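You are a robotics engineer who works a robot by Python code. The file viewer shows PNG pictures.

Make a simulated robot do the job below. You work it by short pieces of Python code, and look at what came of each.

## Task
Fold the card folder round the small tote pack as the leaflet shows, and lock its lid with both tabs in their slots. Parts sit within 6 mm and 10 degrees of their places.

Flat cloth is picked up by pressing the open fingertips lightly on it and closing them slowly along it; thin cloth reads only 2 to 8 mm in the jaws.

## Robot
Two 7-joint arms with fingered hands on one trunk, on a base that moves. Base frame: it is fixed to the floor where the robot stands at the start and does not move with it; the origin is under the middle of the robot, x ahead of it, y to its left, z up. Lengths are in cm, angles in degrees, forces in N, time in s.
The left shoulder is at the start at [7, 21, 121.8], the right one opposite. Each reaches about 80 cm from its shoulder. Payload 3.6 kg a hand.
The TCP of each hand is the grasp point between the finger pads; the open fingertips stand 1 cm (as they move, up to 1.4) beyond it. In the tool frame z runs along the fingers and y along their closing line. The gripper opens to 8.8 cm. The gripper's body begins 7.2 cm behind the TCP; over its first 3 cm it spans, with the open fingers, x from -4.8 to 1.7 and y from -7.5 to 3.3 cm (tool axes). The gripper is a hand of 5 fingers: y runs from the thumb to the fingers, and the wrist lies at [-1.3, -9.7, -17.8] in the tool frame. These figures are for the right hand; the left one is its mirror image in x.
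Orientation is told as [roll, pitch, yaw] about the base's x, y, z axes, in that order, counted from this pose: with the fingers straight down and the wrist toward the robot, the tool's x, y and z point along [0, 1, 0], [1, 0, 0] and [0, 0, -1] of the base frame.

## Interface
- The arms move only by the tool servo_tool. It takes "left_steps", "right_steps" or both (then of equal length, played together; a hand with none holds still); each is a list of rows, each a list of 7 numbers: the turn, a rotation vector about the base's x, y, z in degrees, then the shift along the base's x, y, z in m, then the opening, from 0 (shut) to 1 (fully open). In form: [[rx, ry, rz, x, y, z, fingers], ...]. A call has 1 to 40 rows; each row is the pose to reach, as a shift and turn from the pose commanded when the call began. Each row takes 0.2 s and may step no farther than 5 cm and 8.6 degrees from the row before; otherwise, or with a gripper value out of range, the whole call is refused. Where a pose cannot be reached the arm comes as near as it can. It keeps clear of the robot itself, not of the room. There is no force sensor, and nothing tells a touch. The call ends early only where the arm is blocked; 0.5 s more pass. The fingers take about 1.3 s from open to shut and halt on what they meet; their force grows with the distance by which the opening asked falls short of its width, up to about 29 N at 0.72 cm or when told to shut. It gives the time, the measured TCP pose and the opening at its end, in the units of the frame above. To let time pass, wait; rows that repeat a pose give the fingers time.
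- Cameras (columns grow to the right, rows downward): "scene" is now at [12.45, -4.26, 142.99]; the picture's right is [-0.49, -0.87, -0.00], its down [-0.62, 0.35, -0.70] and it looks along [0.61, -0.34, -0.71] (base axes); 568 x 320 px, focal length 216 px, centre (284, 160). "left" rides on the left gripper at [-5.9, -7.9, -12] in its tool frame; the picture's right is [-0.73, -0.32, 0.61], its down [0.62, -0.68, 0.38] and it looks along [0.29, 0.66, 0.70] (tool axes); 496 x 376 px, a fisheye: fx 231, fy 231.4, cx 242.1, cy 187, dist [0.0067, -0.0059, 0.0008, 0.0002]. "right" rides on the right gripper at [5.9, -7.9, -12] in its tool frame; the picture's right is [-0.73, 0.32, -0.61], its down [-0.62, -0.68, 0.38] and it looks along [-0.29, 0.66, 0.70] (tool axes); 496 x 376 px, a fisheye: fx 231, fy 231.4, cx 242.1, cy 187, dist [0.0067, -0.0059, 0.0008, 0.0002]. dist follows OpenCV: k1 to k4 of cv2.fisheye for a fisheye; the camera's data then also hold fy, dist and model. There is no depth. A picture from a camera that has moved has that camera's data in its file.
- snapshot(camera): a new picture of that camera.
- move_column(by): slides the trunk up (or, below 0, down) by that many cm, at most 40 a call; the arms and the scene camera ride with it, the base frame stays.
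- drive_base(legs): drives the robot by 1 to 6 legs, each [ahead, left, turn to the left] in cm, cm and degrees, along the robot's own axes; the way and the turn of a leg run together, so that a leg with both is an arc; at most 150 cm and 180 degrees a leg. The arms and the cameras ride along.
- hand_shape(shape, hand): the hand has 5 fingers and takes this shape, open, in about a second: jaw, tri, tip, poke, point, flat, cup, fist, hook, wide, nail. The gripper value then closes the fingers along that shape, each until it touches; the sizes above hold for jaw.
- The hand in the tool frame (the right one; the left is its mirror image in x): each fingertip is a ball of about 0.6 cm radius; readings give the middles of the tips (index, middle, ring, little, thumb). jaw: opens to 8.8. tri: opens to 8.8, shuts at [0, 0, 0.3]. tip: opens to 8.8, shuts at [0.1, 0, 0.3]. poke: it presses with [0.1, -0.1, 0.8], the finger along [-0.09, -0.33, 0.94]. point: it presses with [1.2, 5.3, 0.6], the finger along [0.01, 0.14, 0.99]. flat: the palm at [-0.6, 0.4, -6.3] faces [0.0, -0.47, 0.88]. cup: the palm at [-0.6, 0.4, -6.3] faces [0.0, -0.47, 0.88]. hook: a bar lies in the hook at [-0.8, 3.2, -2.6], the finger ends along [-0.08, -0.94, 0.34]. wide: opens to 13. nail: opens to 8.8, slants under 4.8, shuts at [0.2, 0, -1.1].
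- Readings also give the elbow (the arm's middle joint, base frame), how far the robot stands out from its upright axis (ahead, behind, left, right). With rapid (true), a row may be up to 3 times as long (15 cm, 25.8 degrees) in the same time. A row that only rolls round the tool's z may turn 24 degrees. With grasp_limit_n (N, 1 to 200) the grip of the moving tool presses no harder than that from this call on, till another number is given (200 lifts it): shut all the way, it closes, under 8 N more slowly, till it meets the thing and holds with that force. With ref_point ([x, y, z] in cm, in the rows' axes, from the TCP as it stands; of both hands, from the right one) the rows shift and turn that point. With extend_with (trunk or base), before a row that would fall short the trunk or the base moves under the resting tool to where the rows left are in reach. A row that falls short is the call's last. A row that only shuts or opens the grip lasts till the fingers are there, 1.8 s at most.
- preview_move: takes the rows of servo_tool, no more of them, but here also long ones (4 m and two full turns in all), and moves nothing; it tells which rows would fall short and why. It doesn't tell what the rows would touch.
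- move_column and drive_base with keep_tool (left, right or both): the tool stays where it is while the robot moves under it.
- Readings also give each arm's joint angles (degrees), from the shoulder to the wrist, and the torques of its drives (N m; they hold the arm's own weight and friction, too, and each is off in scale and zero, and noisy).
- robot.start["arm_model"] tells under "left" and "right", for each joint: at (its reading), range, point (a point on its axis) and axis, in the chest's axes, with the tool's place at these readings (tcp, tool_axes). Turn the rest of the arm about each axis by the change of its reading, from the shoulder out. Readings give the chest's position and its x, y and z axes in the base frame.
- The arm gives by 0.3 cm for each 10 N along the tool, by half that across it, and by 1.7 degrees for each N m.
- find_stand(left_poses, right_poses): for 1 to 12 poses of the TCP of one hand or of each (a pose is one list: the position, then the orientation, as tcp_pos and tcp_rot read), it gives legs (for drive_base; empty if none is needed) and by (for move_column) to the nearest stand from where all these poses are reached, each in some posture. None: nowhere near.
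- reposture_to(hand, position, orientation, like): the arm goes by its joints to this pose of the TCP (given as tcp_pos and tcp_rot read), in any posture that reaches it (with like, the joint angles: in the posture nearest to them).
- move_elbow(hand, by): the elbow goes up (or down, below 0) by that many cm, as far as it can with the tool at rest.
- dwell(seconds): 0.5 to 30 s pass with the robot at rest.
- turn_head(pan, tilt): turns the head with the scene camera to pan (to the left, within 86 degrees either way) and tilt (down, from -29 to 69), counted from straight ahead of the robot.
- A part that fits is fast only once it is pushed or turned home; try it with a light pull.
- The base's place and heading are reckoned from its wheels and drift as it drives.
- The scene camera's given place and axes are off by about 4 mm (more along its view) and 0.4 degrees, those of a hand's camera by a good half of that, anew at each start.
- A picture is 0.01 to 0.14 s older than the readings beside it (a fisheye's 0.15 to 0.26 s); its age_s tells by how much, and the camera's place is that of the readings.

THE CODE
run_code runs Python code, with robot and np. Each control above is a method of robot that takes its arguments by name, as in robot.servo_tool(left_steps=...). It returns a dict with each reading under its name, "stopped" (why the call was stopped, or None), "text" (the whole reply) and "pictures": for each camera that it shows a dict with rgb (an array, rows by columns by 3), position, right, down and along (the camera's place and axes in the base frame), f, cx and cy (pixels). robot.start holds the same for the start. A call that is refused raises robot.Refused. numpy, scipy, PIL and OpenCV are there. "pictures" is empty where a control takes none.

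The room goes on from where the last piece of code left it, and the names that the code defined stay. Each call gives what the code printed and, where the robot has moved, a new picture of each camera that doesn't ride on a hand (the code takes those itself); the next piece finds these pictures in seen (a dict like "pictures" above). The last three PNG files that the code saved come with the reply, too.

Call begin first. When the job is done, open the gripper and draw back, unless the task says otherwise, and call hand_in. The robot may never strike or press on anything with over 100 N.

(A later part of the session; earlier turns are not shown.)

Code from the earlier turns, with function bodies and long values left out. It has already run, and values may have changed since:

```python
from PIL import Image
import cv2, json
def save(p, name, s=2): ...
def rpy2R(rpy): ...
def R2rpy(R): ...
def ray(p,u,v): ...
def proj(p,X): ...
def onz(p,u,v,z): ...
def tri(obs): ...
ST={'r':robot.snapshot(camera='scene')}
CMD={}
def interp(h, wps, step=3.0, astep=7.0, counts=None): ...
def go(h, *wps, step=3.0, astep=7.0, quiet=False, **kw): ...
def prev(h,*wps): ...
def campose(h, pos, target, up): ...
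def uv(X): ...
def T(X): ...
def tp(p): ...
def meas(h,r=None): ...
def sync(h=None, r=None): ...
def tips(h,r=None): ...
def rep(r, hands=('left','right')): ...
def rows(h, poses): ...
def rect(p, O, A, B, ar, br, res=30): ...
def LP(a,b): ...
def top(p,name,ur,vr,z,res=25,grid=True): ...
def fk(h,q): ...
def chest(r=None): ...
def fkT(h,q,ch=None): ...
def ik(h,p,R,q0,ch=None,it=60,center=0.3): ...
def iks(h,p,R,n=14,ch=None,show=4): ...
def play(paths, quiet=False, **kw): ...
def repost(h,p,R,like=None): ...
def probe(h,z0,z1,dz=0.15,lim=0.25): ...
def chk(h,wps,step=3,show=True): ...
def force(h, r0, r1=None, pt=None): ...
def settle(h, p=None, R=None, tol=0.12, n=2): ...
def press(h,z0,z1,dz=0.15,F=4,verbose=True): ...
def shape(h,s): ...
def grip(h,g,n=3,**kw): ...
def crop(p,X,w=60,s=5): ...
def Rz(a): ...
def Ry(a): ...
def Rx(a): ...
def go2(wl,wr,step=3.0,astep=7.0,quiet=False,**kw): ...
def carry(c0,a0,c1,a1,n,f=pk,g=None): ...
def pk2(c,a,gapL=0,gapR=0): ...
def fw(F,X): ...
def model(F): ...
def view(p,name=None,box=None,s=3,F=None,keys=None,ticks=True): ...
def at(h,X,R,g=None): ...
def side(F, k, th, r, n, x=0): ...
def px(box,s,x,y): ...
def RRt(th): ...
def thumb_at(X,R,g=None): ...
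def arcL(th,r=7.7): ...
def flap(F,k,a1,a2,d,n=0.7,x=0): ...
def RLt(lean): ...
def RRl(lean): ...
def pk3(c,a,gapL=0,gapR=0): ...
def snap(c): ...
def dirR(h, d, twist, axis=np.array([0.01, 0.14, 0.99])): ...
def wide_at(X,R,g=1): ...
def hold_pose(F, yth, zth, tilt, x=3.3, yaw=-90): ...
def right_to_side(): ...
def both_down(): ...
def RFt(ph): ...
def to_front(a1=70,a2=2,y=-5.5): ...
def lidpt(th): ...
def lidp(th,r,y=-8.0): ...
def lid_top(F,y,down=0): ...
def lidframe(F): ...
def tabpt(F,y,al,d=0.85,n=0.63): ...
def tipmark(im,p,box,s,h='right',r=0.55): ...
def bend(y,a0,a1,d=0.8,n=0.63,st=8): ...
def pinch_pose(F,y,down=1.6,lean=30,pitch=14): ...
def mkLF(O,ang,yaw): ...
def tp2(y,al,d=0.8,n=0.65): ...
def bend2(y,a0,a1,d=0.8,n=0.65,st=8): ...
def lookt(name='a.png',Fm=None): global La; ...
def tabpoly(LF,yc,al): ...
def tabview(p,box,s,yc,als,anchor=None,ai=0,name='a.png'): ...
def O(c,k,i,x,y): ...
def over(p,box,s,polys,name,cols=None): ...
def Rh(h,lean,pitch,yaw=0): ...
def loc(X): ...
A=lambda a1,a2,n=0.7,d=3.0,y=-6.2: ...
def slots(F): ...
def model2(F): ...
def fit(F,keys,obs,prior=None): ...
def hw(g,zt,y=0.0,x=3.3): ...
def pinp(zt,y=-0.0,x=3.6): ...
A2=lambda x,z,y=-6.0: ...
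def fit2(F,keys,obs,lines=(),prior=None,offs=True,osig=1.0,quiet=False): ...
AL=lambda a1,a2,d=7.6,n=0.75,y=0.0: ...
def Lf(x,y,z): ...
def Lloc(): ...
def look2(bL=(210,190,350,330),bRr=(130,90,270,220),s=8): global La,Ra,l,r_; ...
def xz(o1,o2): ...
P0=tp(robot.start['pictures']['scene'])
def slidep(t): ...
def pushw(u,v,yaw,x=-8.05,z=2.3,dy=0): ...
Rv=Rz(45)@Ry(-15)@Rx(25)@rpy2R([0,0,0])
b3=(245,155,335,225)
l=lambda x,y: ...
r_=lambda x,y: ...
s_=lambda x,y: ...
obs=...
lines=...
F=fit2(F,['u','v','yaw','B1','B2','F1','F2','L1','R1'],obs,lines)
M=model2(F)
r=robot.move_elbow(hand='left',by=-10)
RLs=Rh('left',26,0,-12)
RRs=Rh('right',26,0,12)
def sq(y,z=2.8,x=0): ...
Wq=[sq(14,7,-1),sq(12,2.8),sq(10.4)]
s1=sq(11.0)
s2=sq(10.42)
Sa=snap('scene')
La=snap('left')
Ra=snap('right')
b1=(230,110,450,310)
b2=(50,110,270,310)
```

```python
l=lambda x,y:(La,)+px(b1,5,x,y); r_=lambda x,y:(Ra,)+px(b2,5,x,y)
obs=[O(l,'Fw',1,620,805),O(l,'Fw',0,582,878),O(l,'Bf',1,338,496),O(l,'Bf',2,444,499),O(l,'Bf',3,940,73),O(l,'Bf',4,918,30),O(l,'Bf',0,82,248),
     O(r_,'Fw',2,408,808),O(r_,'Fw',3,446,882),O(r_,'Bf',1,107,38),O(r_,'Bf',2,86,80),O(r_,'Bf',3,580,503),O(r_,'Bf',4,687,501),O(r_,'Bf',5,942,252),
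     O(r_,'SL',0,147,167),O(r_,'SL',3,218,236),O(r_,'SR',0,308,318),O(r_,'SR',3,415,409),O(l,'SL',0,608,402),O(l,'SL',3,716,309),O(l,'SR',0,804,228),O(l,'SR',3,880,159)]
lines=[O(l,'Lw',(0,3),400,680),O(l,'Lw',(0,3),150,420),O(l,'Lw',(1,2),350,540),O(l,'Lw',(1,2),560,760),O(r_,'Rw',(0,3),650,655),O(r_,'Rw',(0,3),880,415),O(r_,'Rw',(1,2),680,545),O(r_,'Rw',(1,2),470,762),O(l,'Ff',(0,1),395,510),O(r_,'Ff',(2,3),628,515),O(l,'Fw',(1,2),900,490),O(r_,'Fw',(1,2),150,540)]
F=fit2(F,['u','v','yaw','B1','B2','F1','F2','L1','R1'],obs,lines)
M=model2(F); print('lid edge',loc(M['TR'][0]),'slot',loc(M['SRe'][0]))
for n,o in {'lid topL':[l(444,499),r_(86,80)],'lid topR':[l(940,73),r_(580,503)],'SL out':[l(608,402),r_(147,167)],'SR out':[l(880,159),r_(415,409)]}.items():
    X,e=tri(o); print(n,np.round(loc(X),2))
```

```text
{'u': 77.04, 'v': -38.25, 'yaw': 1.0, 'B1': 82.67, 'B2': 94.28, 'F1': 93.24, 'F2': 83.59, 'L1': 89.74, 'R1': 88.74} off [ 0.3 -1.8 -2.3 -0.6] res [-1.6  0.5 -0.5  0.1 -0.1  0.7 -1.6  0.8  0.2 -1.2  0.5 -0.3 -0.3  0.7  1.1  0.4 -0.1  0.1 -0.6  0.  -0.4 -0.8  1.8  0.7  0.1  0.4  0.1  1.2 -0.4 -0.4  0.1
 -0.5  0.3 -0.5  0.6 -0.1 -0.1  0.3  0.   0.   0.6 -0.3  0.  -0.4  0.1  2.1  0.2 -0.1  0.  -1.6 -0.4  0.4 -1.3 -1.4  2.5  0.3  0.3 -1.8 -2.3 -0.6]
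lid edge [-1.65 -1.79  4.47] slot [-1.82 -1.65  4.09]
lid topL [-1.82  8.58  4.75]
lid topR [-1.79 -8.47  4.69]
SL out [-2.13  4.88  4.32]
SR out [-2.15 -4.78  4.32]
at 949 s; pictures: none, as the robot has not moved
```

```python
F.update(u=76.98,v=-38.23,yaw=1.1,F1=90,B1=86,B2=91,F2=87)
wr=(fw(F,[1,-17,8]),Rv,None); go('right',wr,quiet=True)
wm=(fw(F,[-2,13,13]),Rz(-45)@Rx(-12)@rpy2R([0,0,0]),None)
RH=Rz(F['yaw'])@rpy2R([0,0,-90])
print(chk('left',[wm,pinp(10,2,-0.5),pinp(5.8,0,-0.5)]))
go('left',wm,step=2,astep=5)
shape('left','wide'); grip('left',0.45,6)
go('left',pinp(10,2,-0.5),pinp(7,0,-0.5),quiet=True); go('left',pinp(5.7,0,-0.5),step=0.5)
z=CMD['left'][0][2]
r0=press('left',z,z-1.8,0.1,F=14)
robot.dwell(seconds=0.5)
b2=(70,80,270,250)
Ra=snap('right'); view(Ra,'a.png',b2,6)
pL=CMD['left'][0].copy()
go('left',(pL+[0,0,2.2],None,None),step=0.15,quiet=True); robot.dwell(seconds=2)
Ra=snap('right'); view(Ra,'b.png',b2,6)
```

```text
2 [ 75.11 -24.77  95.83] [-18.  -1. -31.] e 5.81 margin 0 [ 114.   31. -147.  102.   54.    1.   79.] elb [ 55.  -1. 134.] wr [ 70. -16. 114.]
   3 [ 74.92 -25.02  97.  ] [-15.  -1. -38.] e 10.37 margin 0 [ 118.   28. -147.  102.   34.    6.   97.] elb [ 55.  -2. 136.] wr [ 71. -18. 117.]
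   4 [ 74.73 -25.27  98.18] [-12.   0. -45.] e 9.48 margin 0 [ 120.   27. -147.  101.   11.   10.  114.] elb [ 55.  -3. 137.] wr [ 72. -18. 118.]
   5 [ 75.02 -27.1   97.73] [-10.  -1. -52.] e 3.08 margin 0 [ 115.   26. -147.   97.   -4.   13.  122.] elb [ 56.  -3. 135.] wr [ 73. -18. 116.]
   10 [ 76.44 -36.24  95.48] [  0.   0. -89.] e 0.00 margin 32 [  91.   21. -115.   76.  -50.   40.  124.] elb [ 59.  -7. 125.] wr [ 78. -27. 113.]
   12 [ 76.48 -38.24  91.28] [  0.   0. -89.] e 0.00 margin 40 [  81.   18. -107.   70.  -60.   41.  126.] elb [ 59.  -8. 120.] wr [ 78. -29. 109.]
0.0
t=953.1 stopped=None chestz=125.8
  left pos [ 74.76 -25.28  98.16] rpy [-12.1  -0.3 -45.1] gap 0.01 | err [ 0.03 -0.01 -0.02] 0.3deg | q [101.1, 44.0, -124.6, 100.8, 103.2, -23.9, 5.1] elbow [ 53.   4. 129.]
t=960.3 stopped=None chestz=125.5
  left pos [ 76.52 -38.39  91.07] rpy [  0.1   0.  -89.1] gap 6.0 | err [ 0.04 -0.16 -0.11] 0.2deg | q [79.6, 18.9, -104.6, 71.1, 116.5, -42.1, -52.4] elbow [ 59.  -8. 119.]
cmd 91.08 tcp 90.94 F [-0.29  0.09  0.15] tipz [90.47 90.58 90.92 91.84 90.68]
cmd 90.98 tcp 90.89 F [-0.03  0.21  0.31] tipz [90.42 90.54 90.88 91.8  90.63]
cmd 90.88 tcp 90.61 F [-0.23  0.7   1.3 ] tipz [90.14 90.25 90.59 91.51 90.35]
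cmd 90.78 tcp 90.70 F [0.1  0.11 0.31] tipz [90.23 90.34 90.68 91.6  90.44]
cmd 90.68 tcp 90.64 F [0.08 0.18 0.49] tipz [90.17 90.28 90.62 91.54 90.38]
cmd 90.58 tcp 90.62 F [0.   0.1  1.53] tipz [90.16 90.27 90.61 91.54 90.35]
cmd 90.48 tcp 90.46 F [-0.63  0.16  2.25] tipz [90.   90.11 90.45 91.37 90.19]
cmd 90.38 tcp 90.19 F [-0.09  0.49  1.4 ] tipz [89.79 89.86 90.17 91.09 89.89]
cmd 90.28 tcp 90.17 F [-0.14 -0.04  1.08] tipz [89.8  89.86 90.16 91.21 89.97]
cmd 90.18 tcp 90.23 F [-0.77  0.31  3.47] tipz [89.78 89.93 90.23 91.28 90.02]
cmd 90.08 tcp 90.25 F [-0.4   0.23  3.92] tipz [89.82 89.96 90.27 91.31 90.03]
cmd 89.98 tcp 90.21 F [-0.37  0.18  5.54] tipz [89.78 89.92 90.23 91.27 89.99]
cmd 89.88 tcp 90.18 F [-0.19 -0.26  7.06] tipz [89.74 89.89 90.19 91.23 89.97]
cmd 89.78 tcp 90.19 F [-1.04  0.51 10.21] tipz [89.76 89.91 90.22 91.26 89.98]
cmd 89.68 tcp 90.18 F [-1.21  0.44 10.23] tipz [89.74 89.89 90.2  91.25 89.98]
cmd 89.58 tcp 90.17 F [-1.57  0.94 14.79] tipz [89.74 89.88 90.19 91.23 89.84]
at 975 s; pictures: scene, a.png, b.png
```

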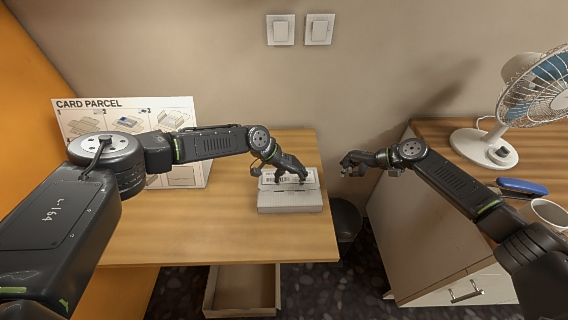

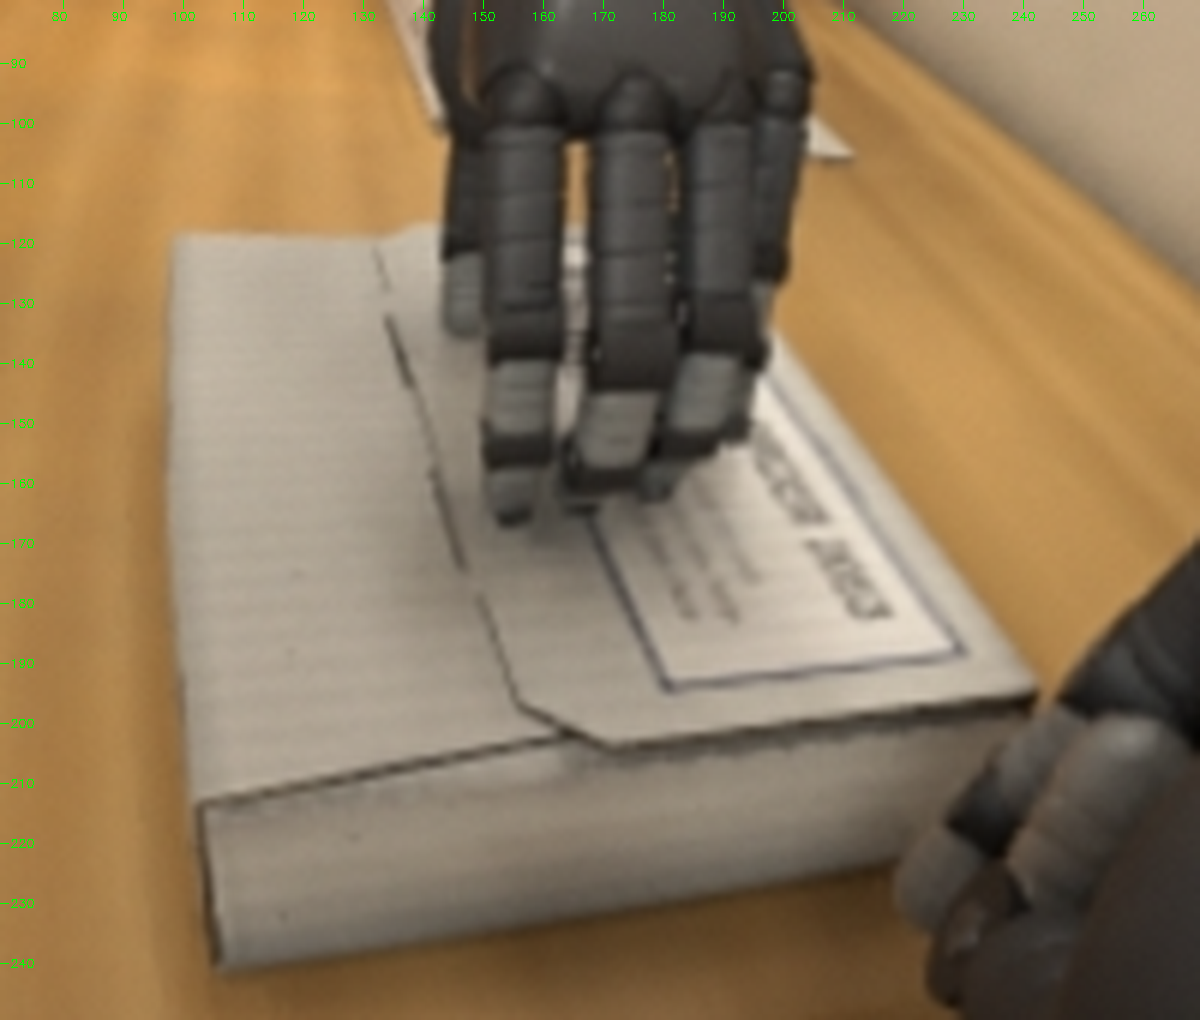

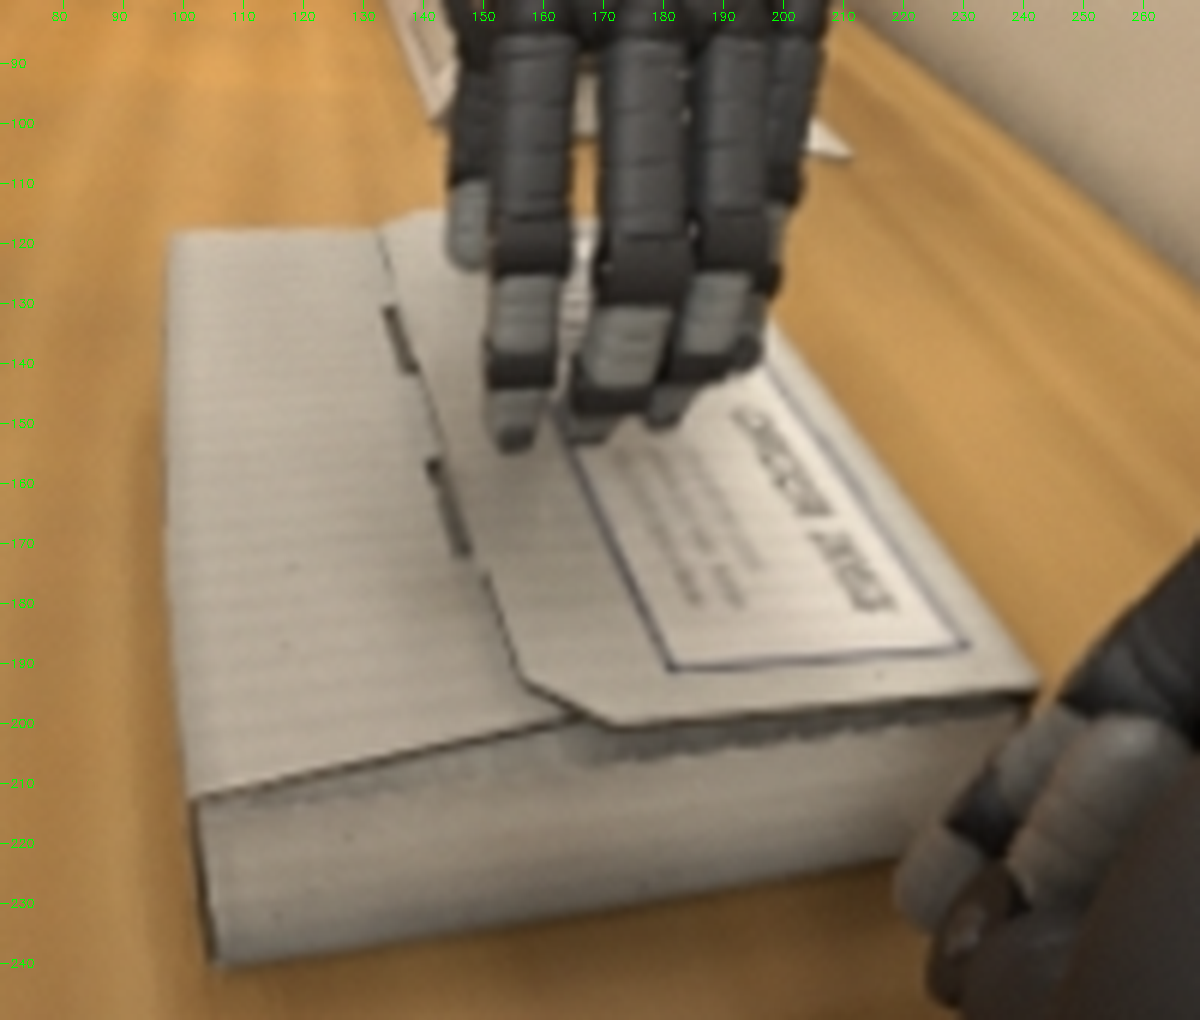

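```python
pS=pL.copy(); pS[2]=89.85
go('left',(pS+[0,0,0.9],None,None),step=0.4,quiet=True); go('left',(pS,None,None),step=0.12,quiet=True)
print(force('left',r0))
go('left',(pS+Rz(F['yaw'])@[1.2,0,0.0],None,None),step=0.12,quiet=True)
print(force('left',r0))
robot.dwell(seconds=0.5); Ra=snap('right'); view(Ra,'a.png',b2,6)
go('left',(pS+Rz(F['yaw'])@[1.7,0,1.0],None,None),(pS+Rz(F['yaw'])@[1.7,0,2.2],None,None),step=0.12,quiet=True); robot.dwell(seconds=2)
Ra=snap('right'); view(Ra,'b.png',b2,6)
```

```text
[-0.88 -0.65  7.48]
[-2.95 -0.93  8.52]
at 987 s; pictures: scene, a.png, b.png
```

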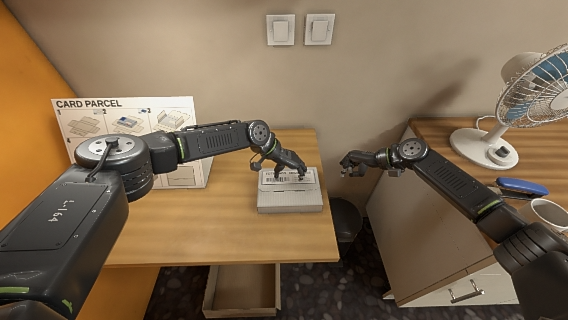

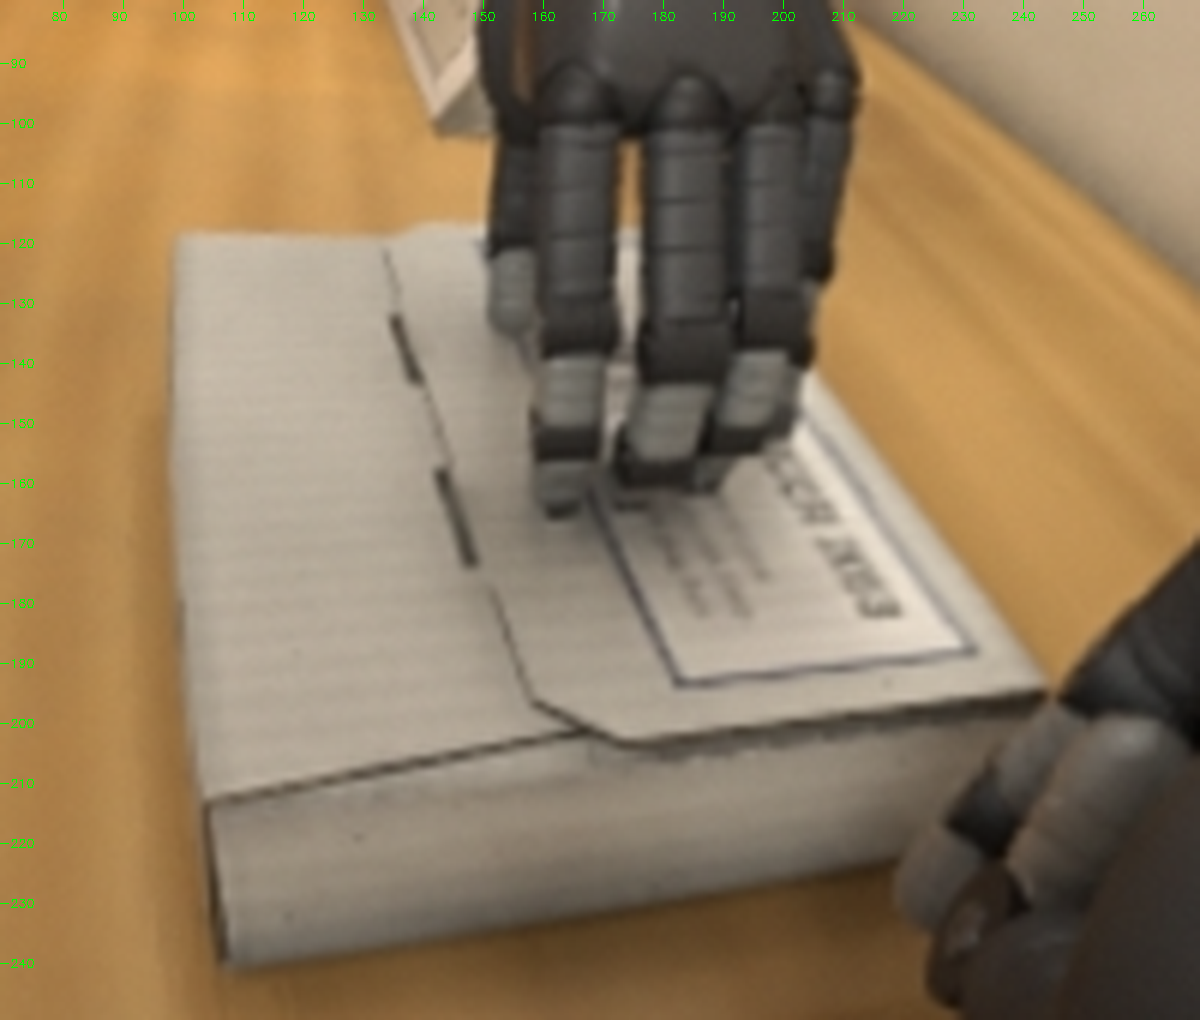

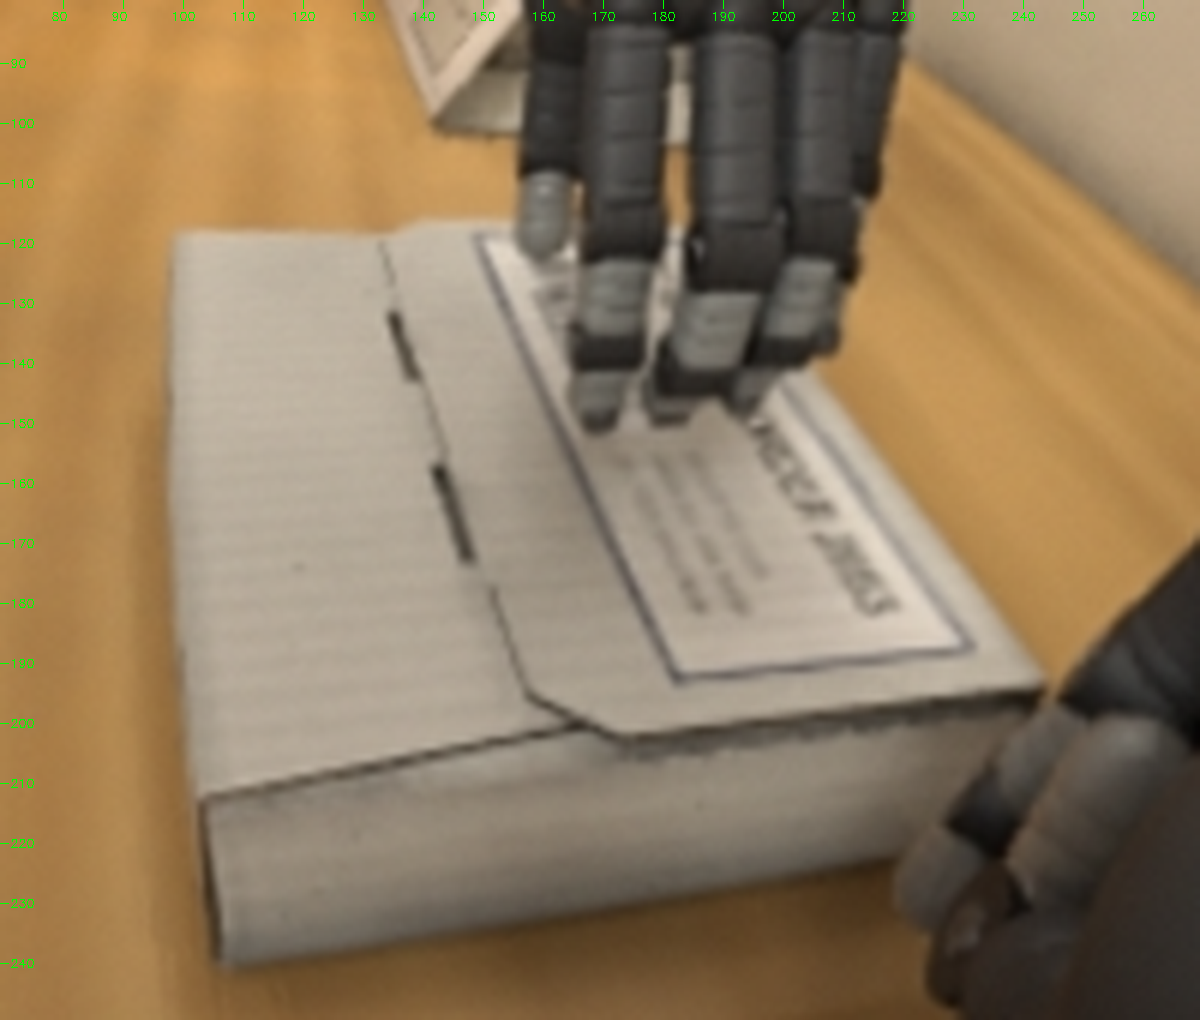

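```python
wl=(fw(F,[-3,16,10]),Rz(-45)@Ry(0)@Rx(-15)@rpy2R([0,0,0]),0.1)
print(chk('left',[pinp(11,3,0),wl],show=False))
go('left',pinp(11,3,0),wl,step=2,astep=5)
robot.dwell(seconds=1); R_a=snap('right')
robot.dwell(seconds=30)
La=snap('left'); Ra=snap('right'); Sa=snap('scene')
a=cv2.cvtColor(R_a['rgb'],cv2.COLOR_RGB2GRAY).astype(np.float32); b=cv2.cvtColor(Ra['rgb'],cv2.COLOR_RGB2GRAY).astype(np.float32)
print('label shift px',cv2.phaseCorrelate(a[125:200,160:225],b[125:200,160:225])[0],'leaflet shift px',cv2.phaseCorrelate(a[30:100,130:200],b[30:100,130:200])[0])
b1=(230,80,450,280); b2=(70,80,270,250)
view(La,'a.png',b1,5); view(Ra,'b.png',b2,6); view(Sa,'c.png',b3,11)
```

```text
25.8793147773753
t=990.2 stopped=None chestz=125.0
  left pos [ 73.61 -22.28  95.2 ] rpy [-15.   -0.1 -45. ] gap 1.24 | err [-0.07  0.02  0.02] 0.1deg | q [94.7, 50.3, -120.2, 100.0, 109.2, -26.0, -6.2] elbow [ 52.   6. 125.]
label shift px (-0.005191027141798088, 0.4780570009824956) leaflet shift px (0.0067745935669805135, -0.0191826355178506)
at 1021 s; pictures: scene, a.png, b.png, c.png
```

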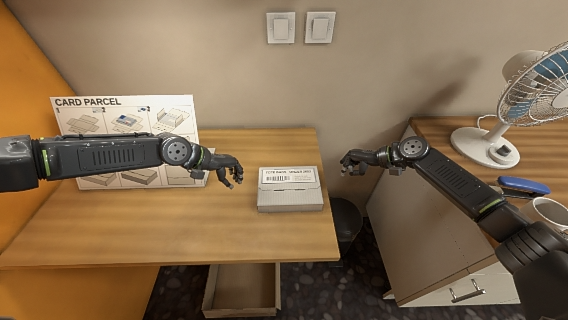

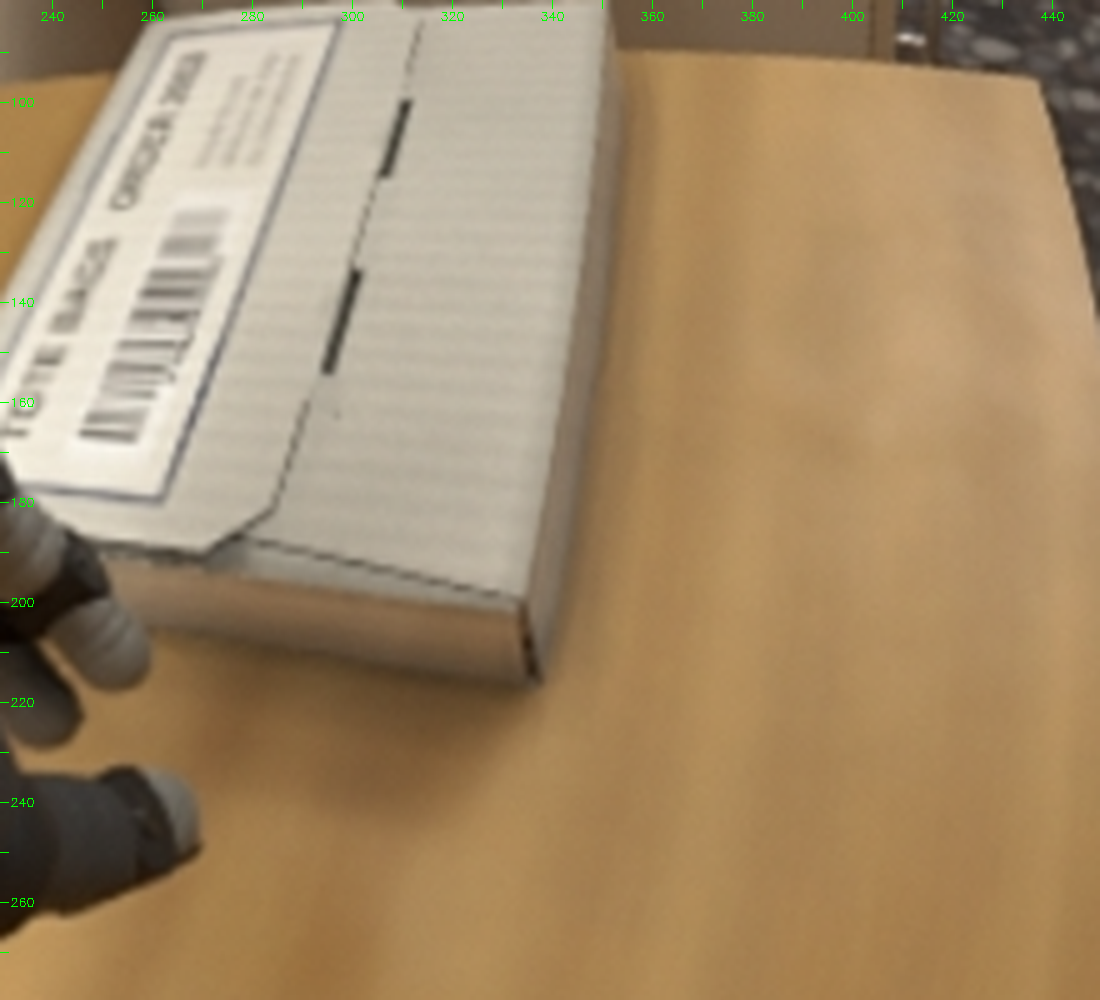

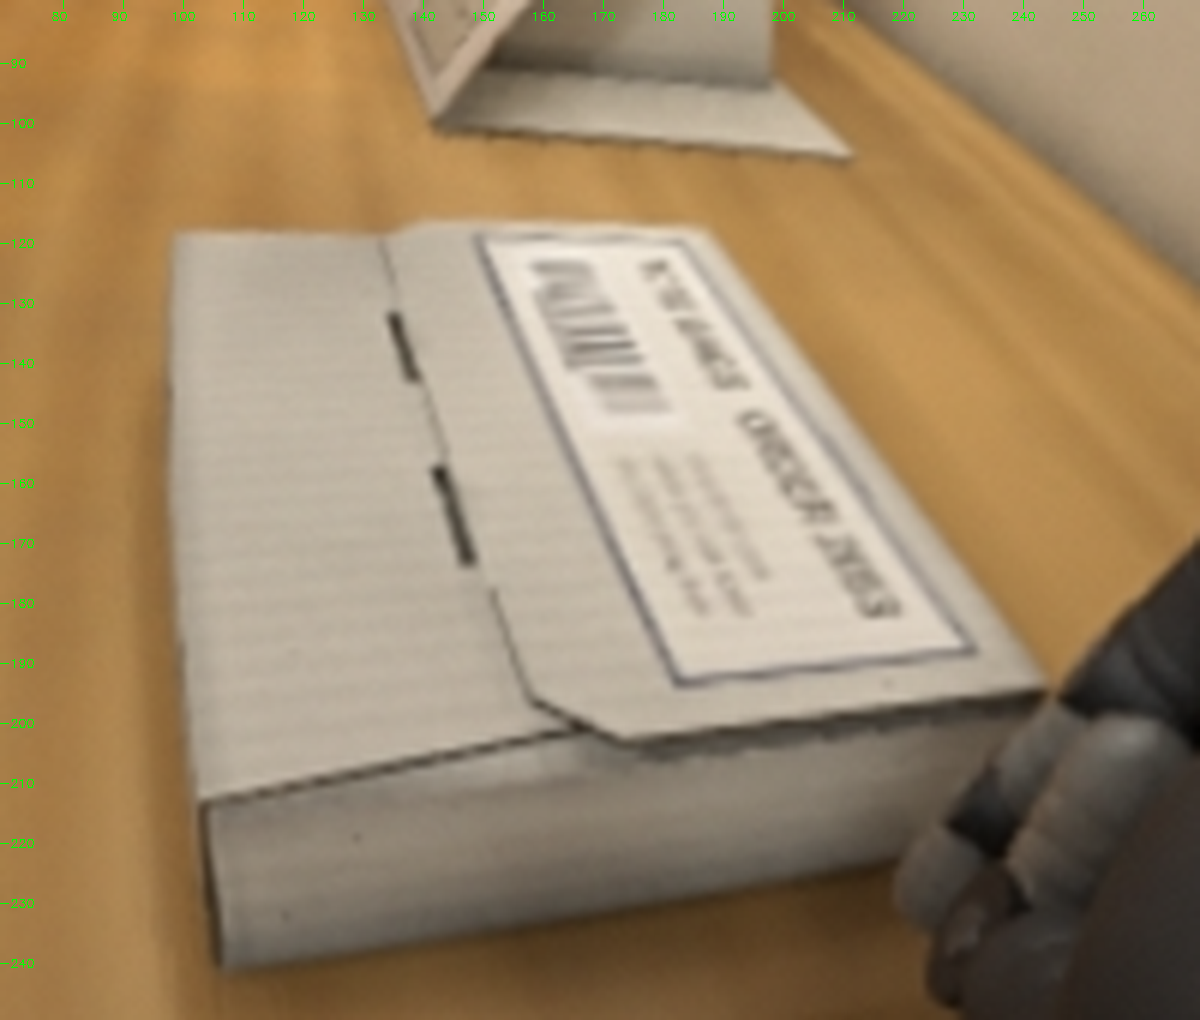

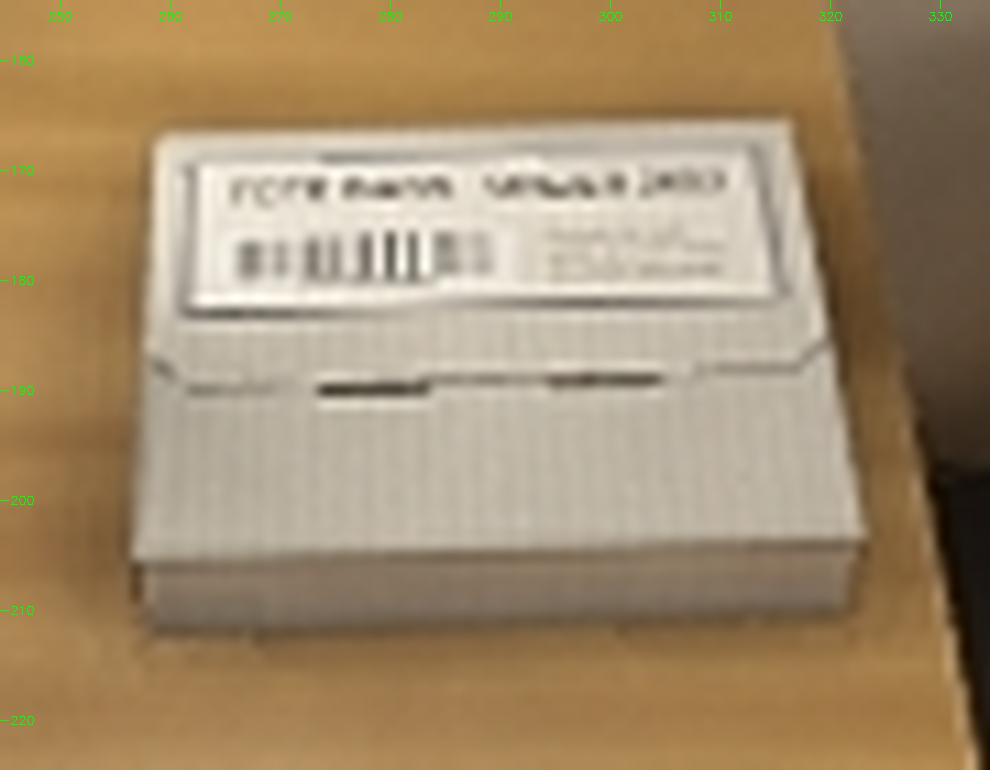

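```python
l=lambda x,y:(La,)+px(b1,5,x,y); r_=lambda x,y:(Ra,)+px(b2,6,x,y); s_=lambda x,y:(Sa,)+px(b3,11,x,y)
obs=[O(l,'Fw',1,524,598),O(l,'Fw',0,541,688),O(l,'Bf',1,205,552),O(l,'Bf',2,273,512),O(l,'Fw',2,608,2),
     O(r_,'Fw',1,173,234),O(r_,'Fw',2,199,801),O(r_,'Fw',3,219,970),O(r_,'Bf',1,420,221),O(r_,'Bf',3,532,698),O(r_,'Bf',4,623,742),O(r_,'Bf',0,708,229),O(r_,'Bf',5,1050,688),
     O(s_,'Fw',1,133,562),O(s_,'Fw',2,867,538),O(s_,'Fw',0,150,636),O(s_,'Bf',0,157,132),O(s_,'Bf',5,792,118),
     O(r_,'SL',0,387,314),O(r_,'SL',3,406,383),O(r_,'SR',0,431,466),O(r_,'SR',3,462,567),O(l,'SL',0,333,376),O(l,'SL',3,363,270),O(l,'SR',0,391,178),O(l,'SR',3,413,100)]
lines=[O(l,'Lw',(0,3),350,663),O(l,'Lw',(0,3),170,633),O(l,'Lw',(1,2),250,574),O(l,'Lw',(1,2),480,607),O(r_,'Rw',(0,3),600,908),O(r_,'Rw',(0,3),880,862),O(r_,'Rw',(1,2),600,770),O(r_,'Rw',(1,2),950,722),O(l,'Ff',(0,1),250,540),O(r_,'Ff',(2,3),575,731),O(l,'Fw',(0,3),603,350)]
F=fit2(F,['u','v','yaw','B1','B2','F1','F2','L1','R1'],obs,lines)
M=model2(F); print('lid edge',loc(M['TR'][0]),'slot',loc(M['SRe'][0]))
wl=(np.array([66,-16,108.]),Rz(-45)@Rx(-15)@rpy2R([0,0,0]),1.0); wr=(np.array([68,-60,106.]),Rz(30)@Rx(20)@rpy2R([0,0,0]),1.0)
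print(chk('left',[wl]),chk('right',[wr])); print(prev('left',wl)['text'][:22]); print(prev('right',wr)['text'][:22])
```

```text
{'u': 76.98, 'v': -38.27, 'yaw': 1.1, 'B1': 84.33, 'B2': 94.77, 'F1': 92.4, 'F2': 86.59, 'L1': 89.37, 'R1': 89.89} off [-1.4 -0.6 -1.2 -0.5  0.3 -0.9] res [-0.3  1.2 -0.   0.3  0.1  0.5 -0.   0.2  0.1 -0.5 -0.1 -0.3  0.8  0.7 -0.4 -0.2 -0.4 -0.2  0.3 -0.  -0.  -0.2 -0.4  0.7  0.7  0.7  0.3 -0.3 -0.8  0.3 -0.2
 -0.3  0.6  0.5 -0.3  0.6  0.  -0.1  0.1 -0.1  0.2  0.1  0.4 -0.2  0.4 -0.   0.7  0.2  0.5  0.1  0.4  0.1  0.7  0.6 -0.2  0.1  0.3 -0.3 -0.1  0.2 -0.1  0.3
 -0.5 -1.4 -0.6 -1.2 -0.5  0.3 -0.9]
lid edge [-1.77 -1.79  4.13] slot [-1.87 -1.65  3.89]
   5 [ 66. -16. 108.] [-15.   0. -45.] e 0.00 margin 24 [ 79.  75. -78. 120. 102. -56.   2.] elb [ 41.  14. 123.] wr [ 63.  -5. 125.]
   5 [ 68. -60. 106.] [20.  0. 30.] e 0.00 margin 26 [ 52.  76. -52. 116.  96. -55.  10.] elb [ 38. -86. 120.] wr [ 63. -71. 122.]
23.73228414597328 25.77492054639535
every row is in reach
left fingertips at the last pose, as now bent (base frame): [[54.9, -41.4, 107.7], [56.2, -40.7, 107.4], [57.5, -40.3, 107.3], [59.0, -39.8, 108.0], [54.4, -38.8, 107.6]]
every row is in reach

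every row is in reach
right fingertips at the last pose, as now bent (base frame): [[40.0, -81.0, 105.8], [40.0, -83.3, 109.4], [39.9, -84.9, 109.7], [39.9, -86.0, 109.8], [39.8, -82.0, 109.4]]
every row is in reach
at 1021 s; pictures: scene
```

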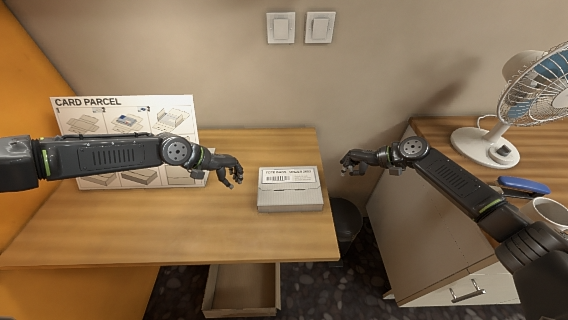

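```python
w=(fw(F,[7,-18,8]),Rz(52)@Ry(-15)@Rx(25)@rpy2R([0,0,0]),None)
print(chk('right',[w]))
go('right',w,step=2)
robot.dwell(seconds=1); Ra2=snap('right')
b4=(40,90,240,260)
view(Ra2,'a.png',b4,6); view(Ra2,'b.png',b4,6,F,keys=['base','Bw','Rw','Fw'])
print(loc(Ra2['position']))
```

```text
2 [ 84.33 -56.13  93.18] [ 25. -15.  52.] e 0.00 margin 8 [ 58.  28. -50.  37. 114. -73. -61.] elb [ 54. -70. 112.] wr [ 83. -72. 106.]
8.456701830122029
t=1022.6 stopped=None chestz=125.0
  right pos [ 84.27 -56.    93.27] rpy [ 25.3 -15.2  51.9] gap 0.01 | err [-0.05  0.13  0.09] 0.4deg | q [57.9, 29.5, -50.4, 39.0, 114.5, -71.8, -59.5] elbow [ 54. -71. 112.]
[ -0.3  -26.48  18.78]
at 1024 s; pictures: scene, a.png, b.png
```

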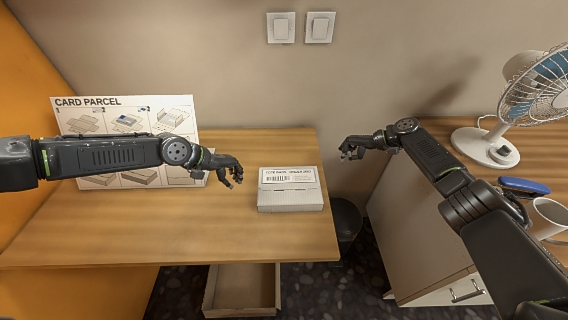

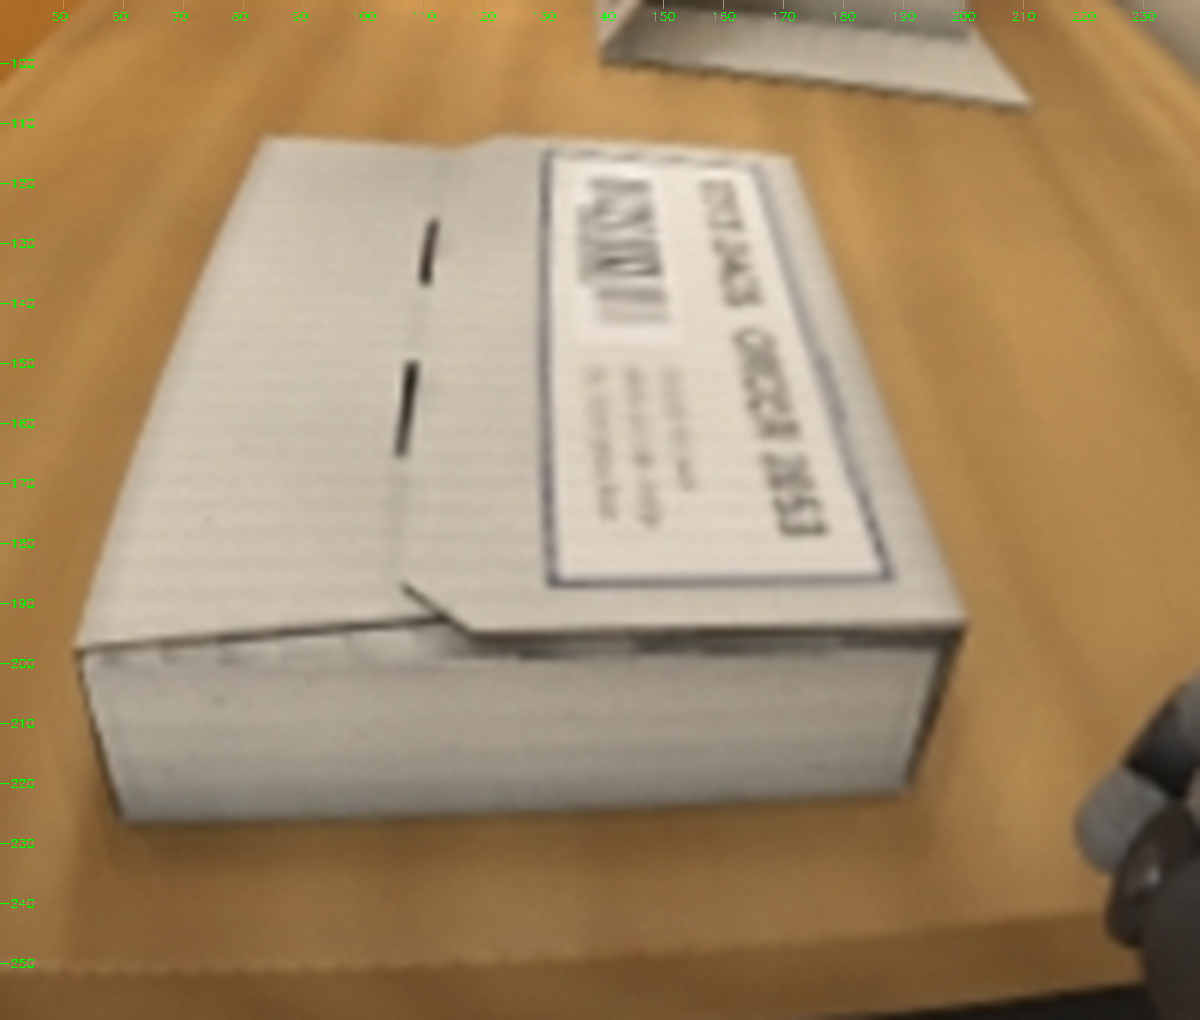

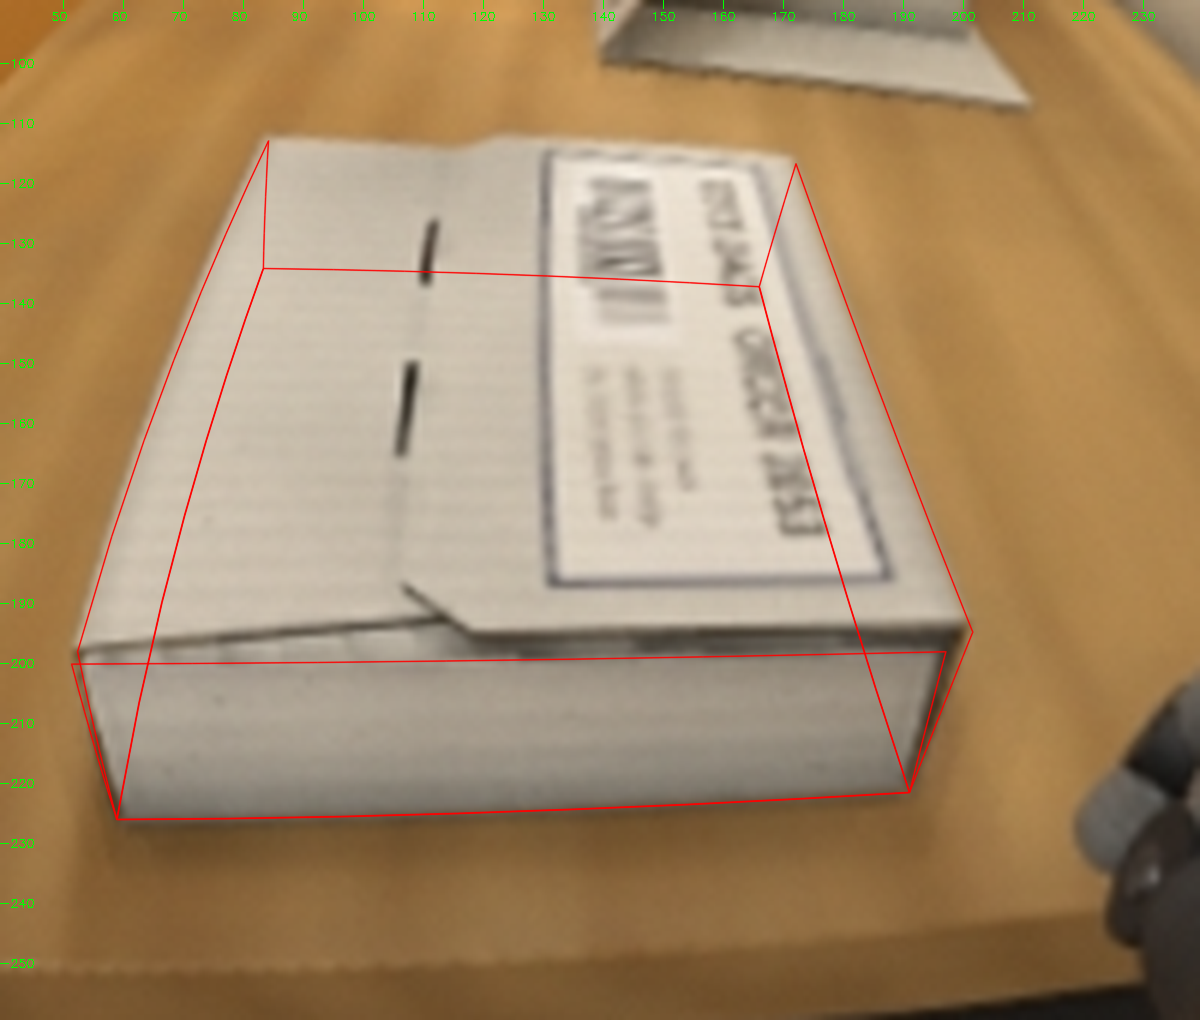

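```python
wrm=(fw(F,[0,-19,13]),Rz(40)@Ry(-8)@Rx(22)@rpy2R([0,0,0]),None)
go('right',wrm,wr); go('left',(wl[0],wl[1],None))
shape('right','jaw'); shape('left','jaw')
r=robot.dwell(seconds=3); ST['r']=r; rep(r,['left','right'])
Sa=snap('scene')
Image.fromarray(Sa['rgb']).resize((1136,640),Image.LANCZOS).save('a.png'); view(Sa,'b.png',b3,11)
# leaflet foot corners now and at the start
print([np.round(onz(P0,x/2-0.25,y/2-0.25,85.1),1) for x,y in [(360,304),(575,283)]])
top(Sa,'c.png',(52,104),(-60,35),85.1,res=11)
```

```text
t=1025.9 stopped=None chestz=125.1
  right pos [ 67.94 -60.   106.09] rpy [20.2 -0.1 29.8] gap 0.01 | err [-0.06  0.    0.09] 0.3deg | q [53.0, 76.3, -53.4, 117.2, 96.4, -54.4, 10.7] elbow [ 38. -87. 121.]
t=1027.7 stopped=None chestz=124.5
  left pos [ 66.04 -16.14 107.98] rpy [-14.9  -0.2 -45. ] gap 1.16 | err [ 0.04 -0.14 -0.02] 0.2deg | q [115.4, 73.4, -118.5, 120.4, 110.4, -45.9, -2.3] elbow [ 41.  13. 128.]
t=1033.2 stopped=None chestz=124.5
  left pos [ 66.02 -16.13 107.97] rpy [-14.9  -0.1 -45. ] gap 8.19 | err [ 0.02 -0.13 -0.03] 0.1deg | q [115.4, 73.3, -118.5, 120.3, 110.5, -46.0, -2.3] elbow [ 40.  14. 128.]
  right pos [ 67.83 -59.91 106.  ] rpy [20.4 -0.1 29.7] gap 8.76 | err [-0.17  0.09  0.  ] 0.5deg | q [56.9, 76.7, -57.1, 117.1, 97.2, -54.1, 10.8] elbow [ 38. -87. 121.]
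[array([79.1, 33.9, 85.1]), array([80.3, -8.7, 85.1])]
at 1034 s; pictures: scene, a.png, b.png, c.png
```

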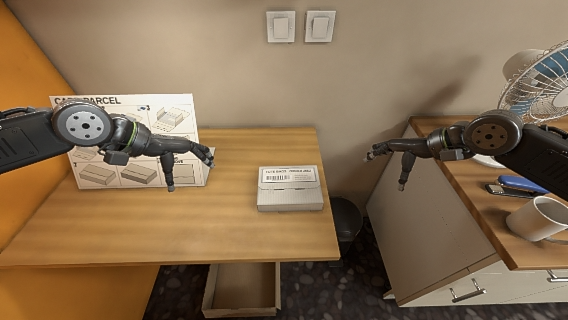

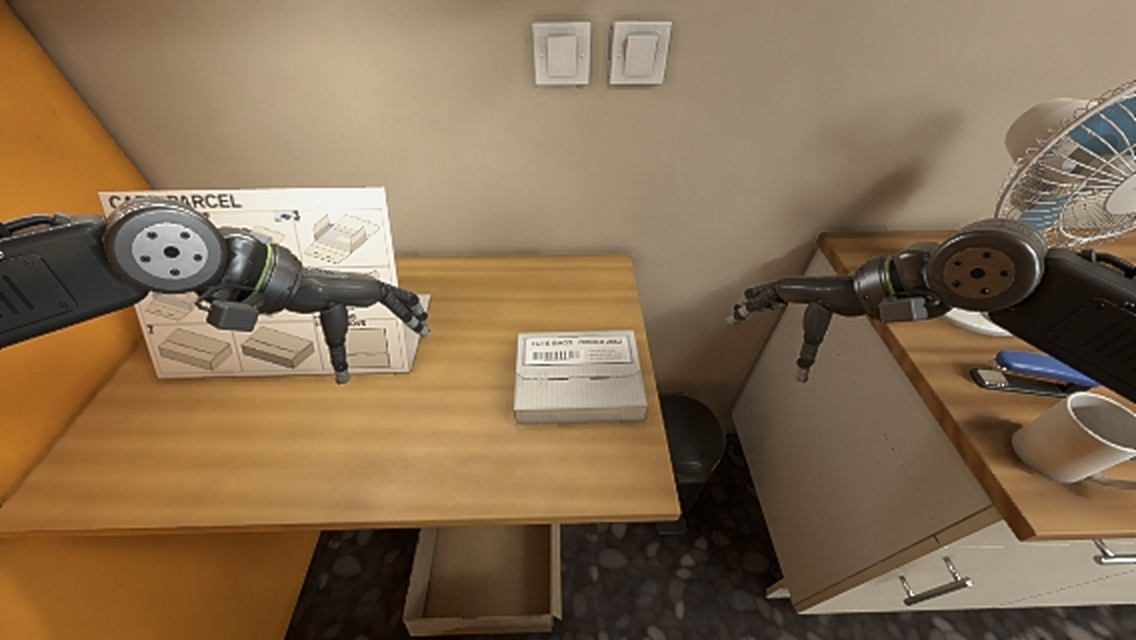

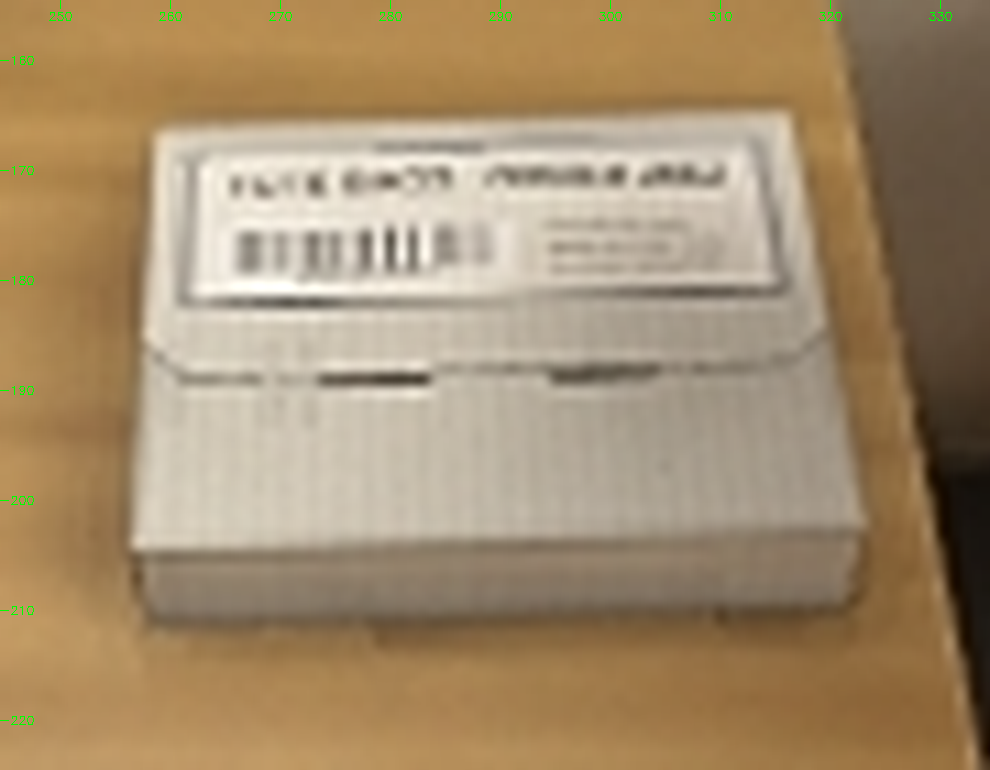

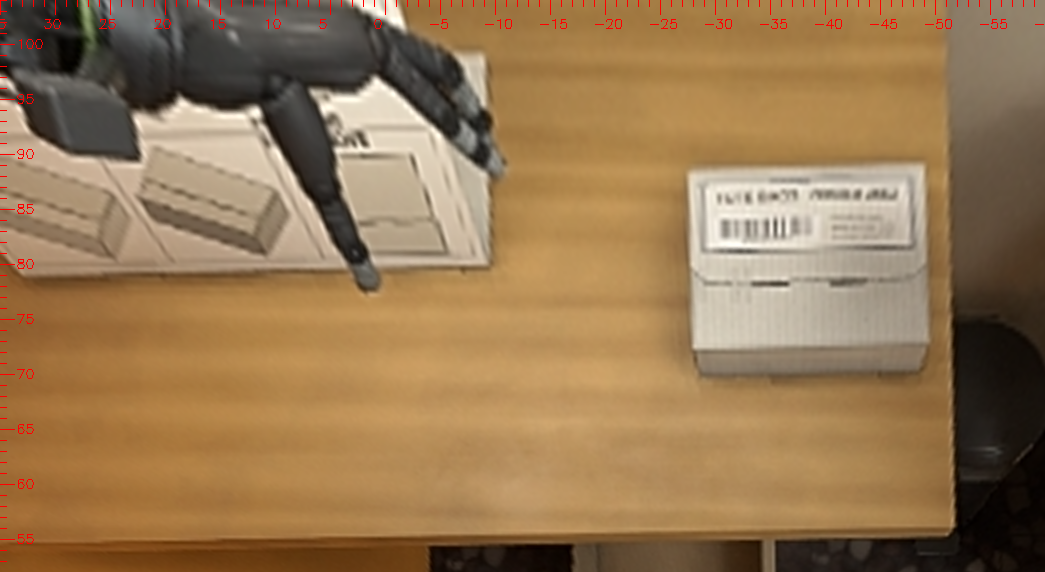

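Request:
hand_in()

```text
Handed in.
```

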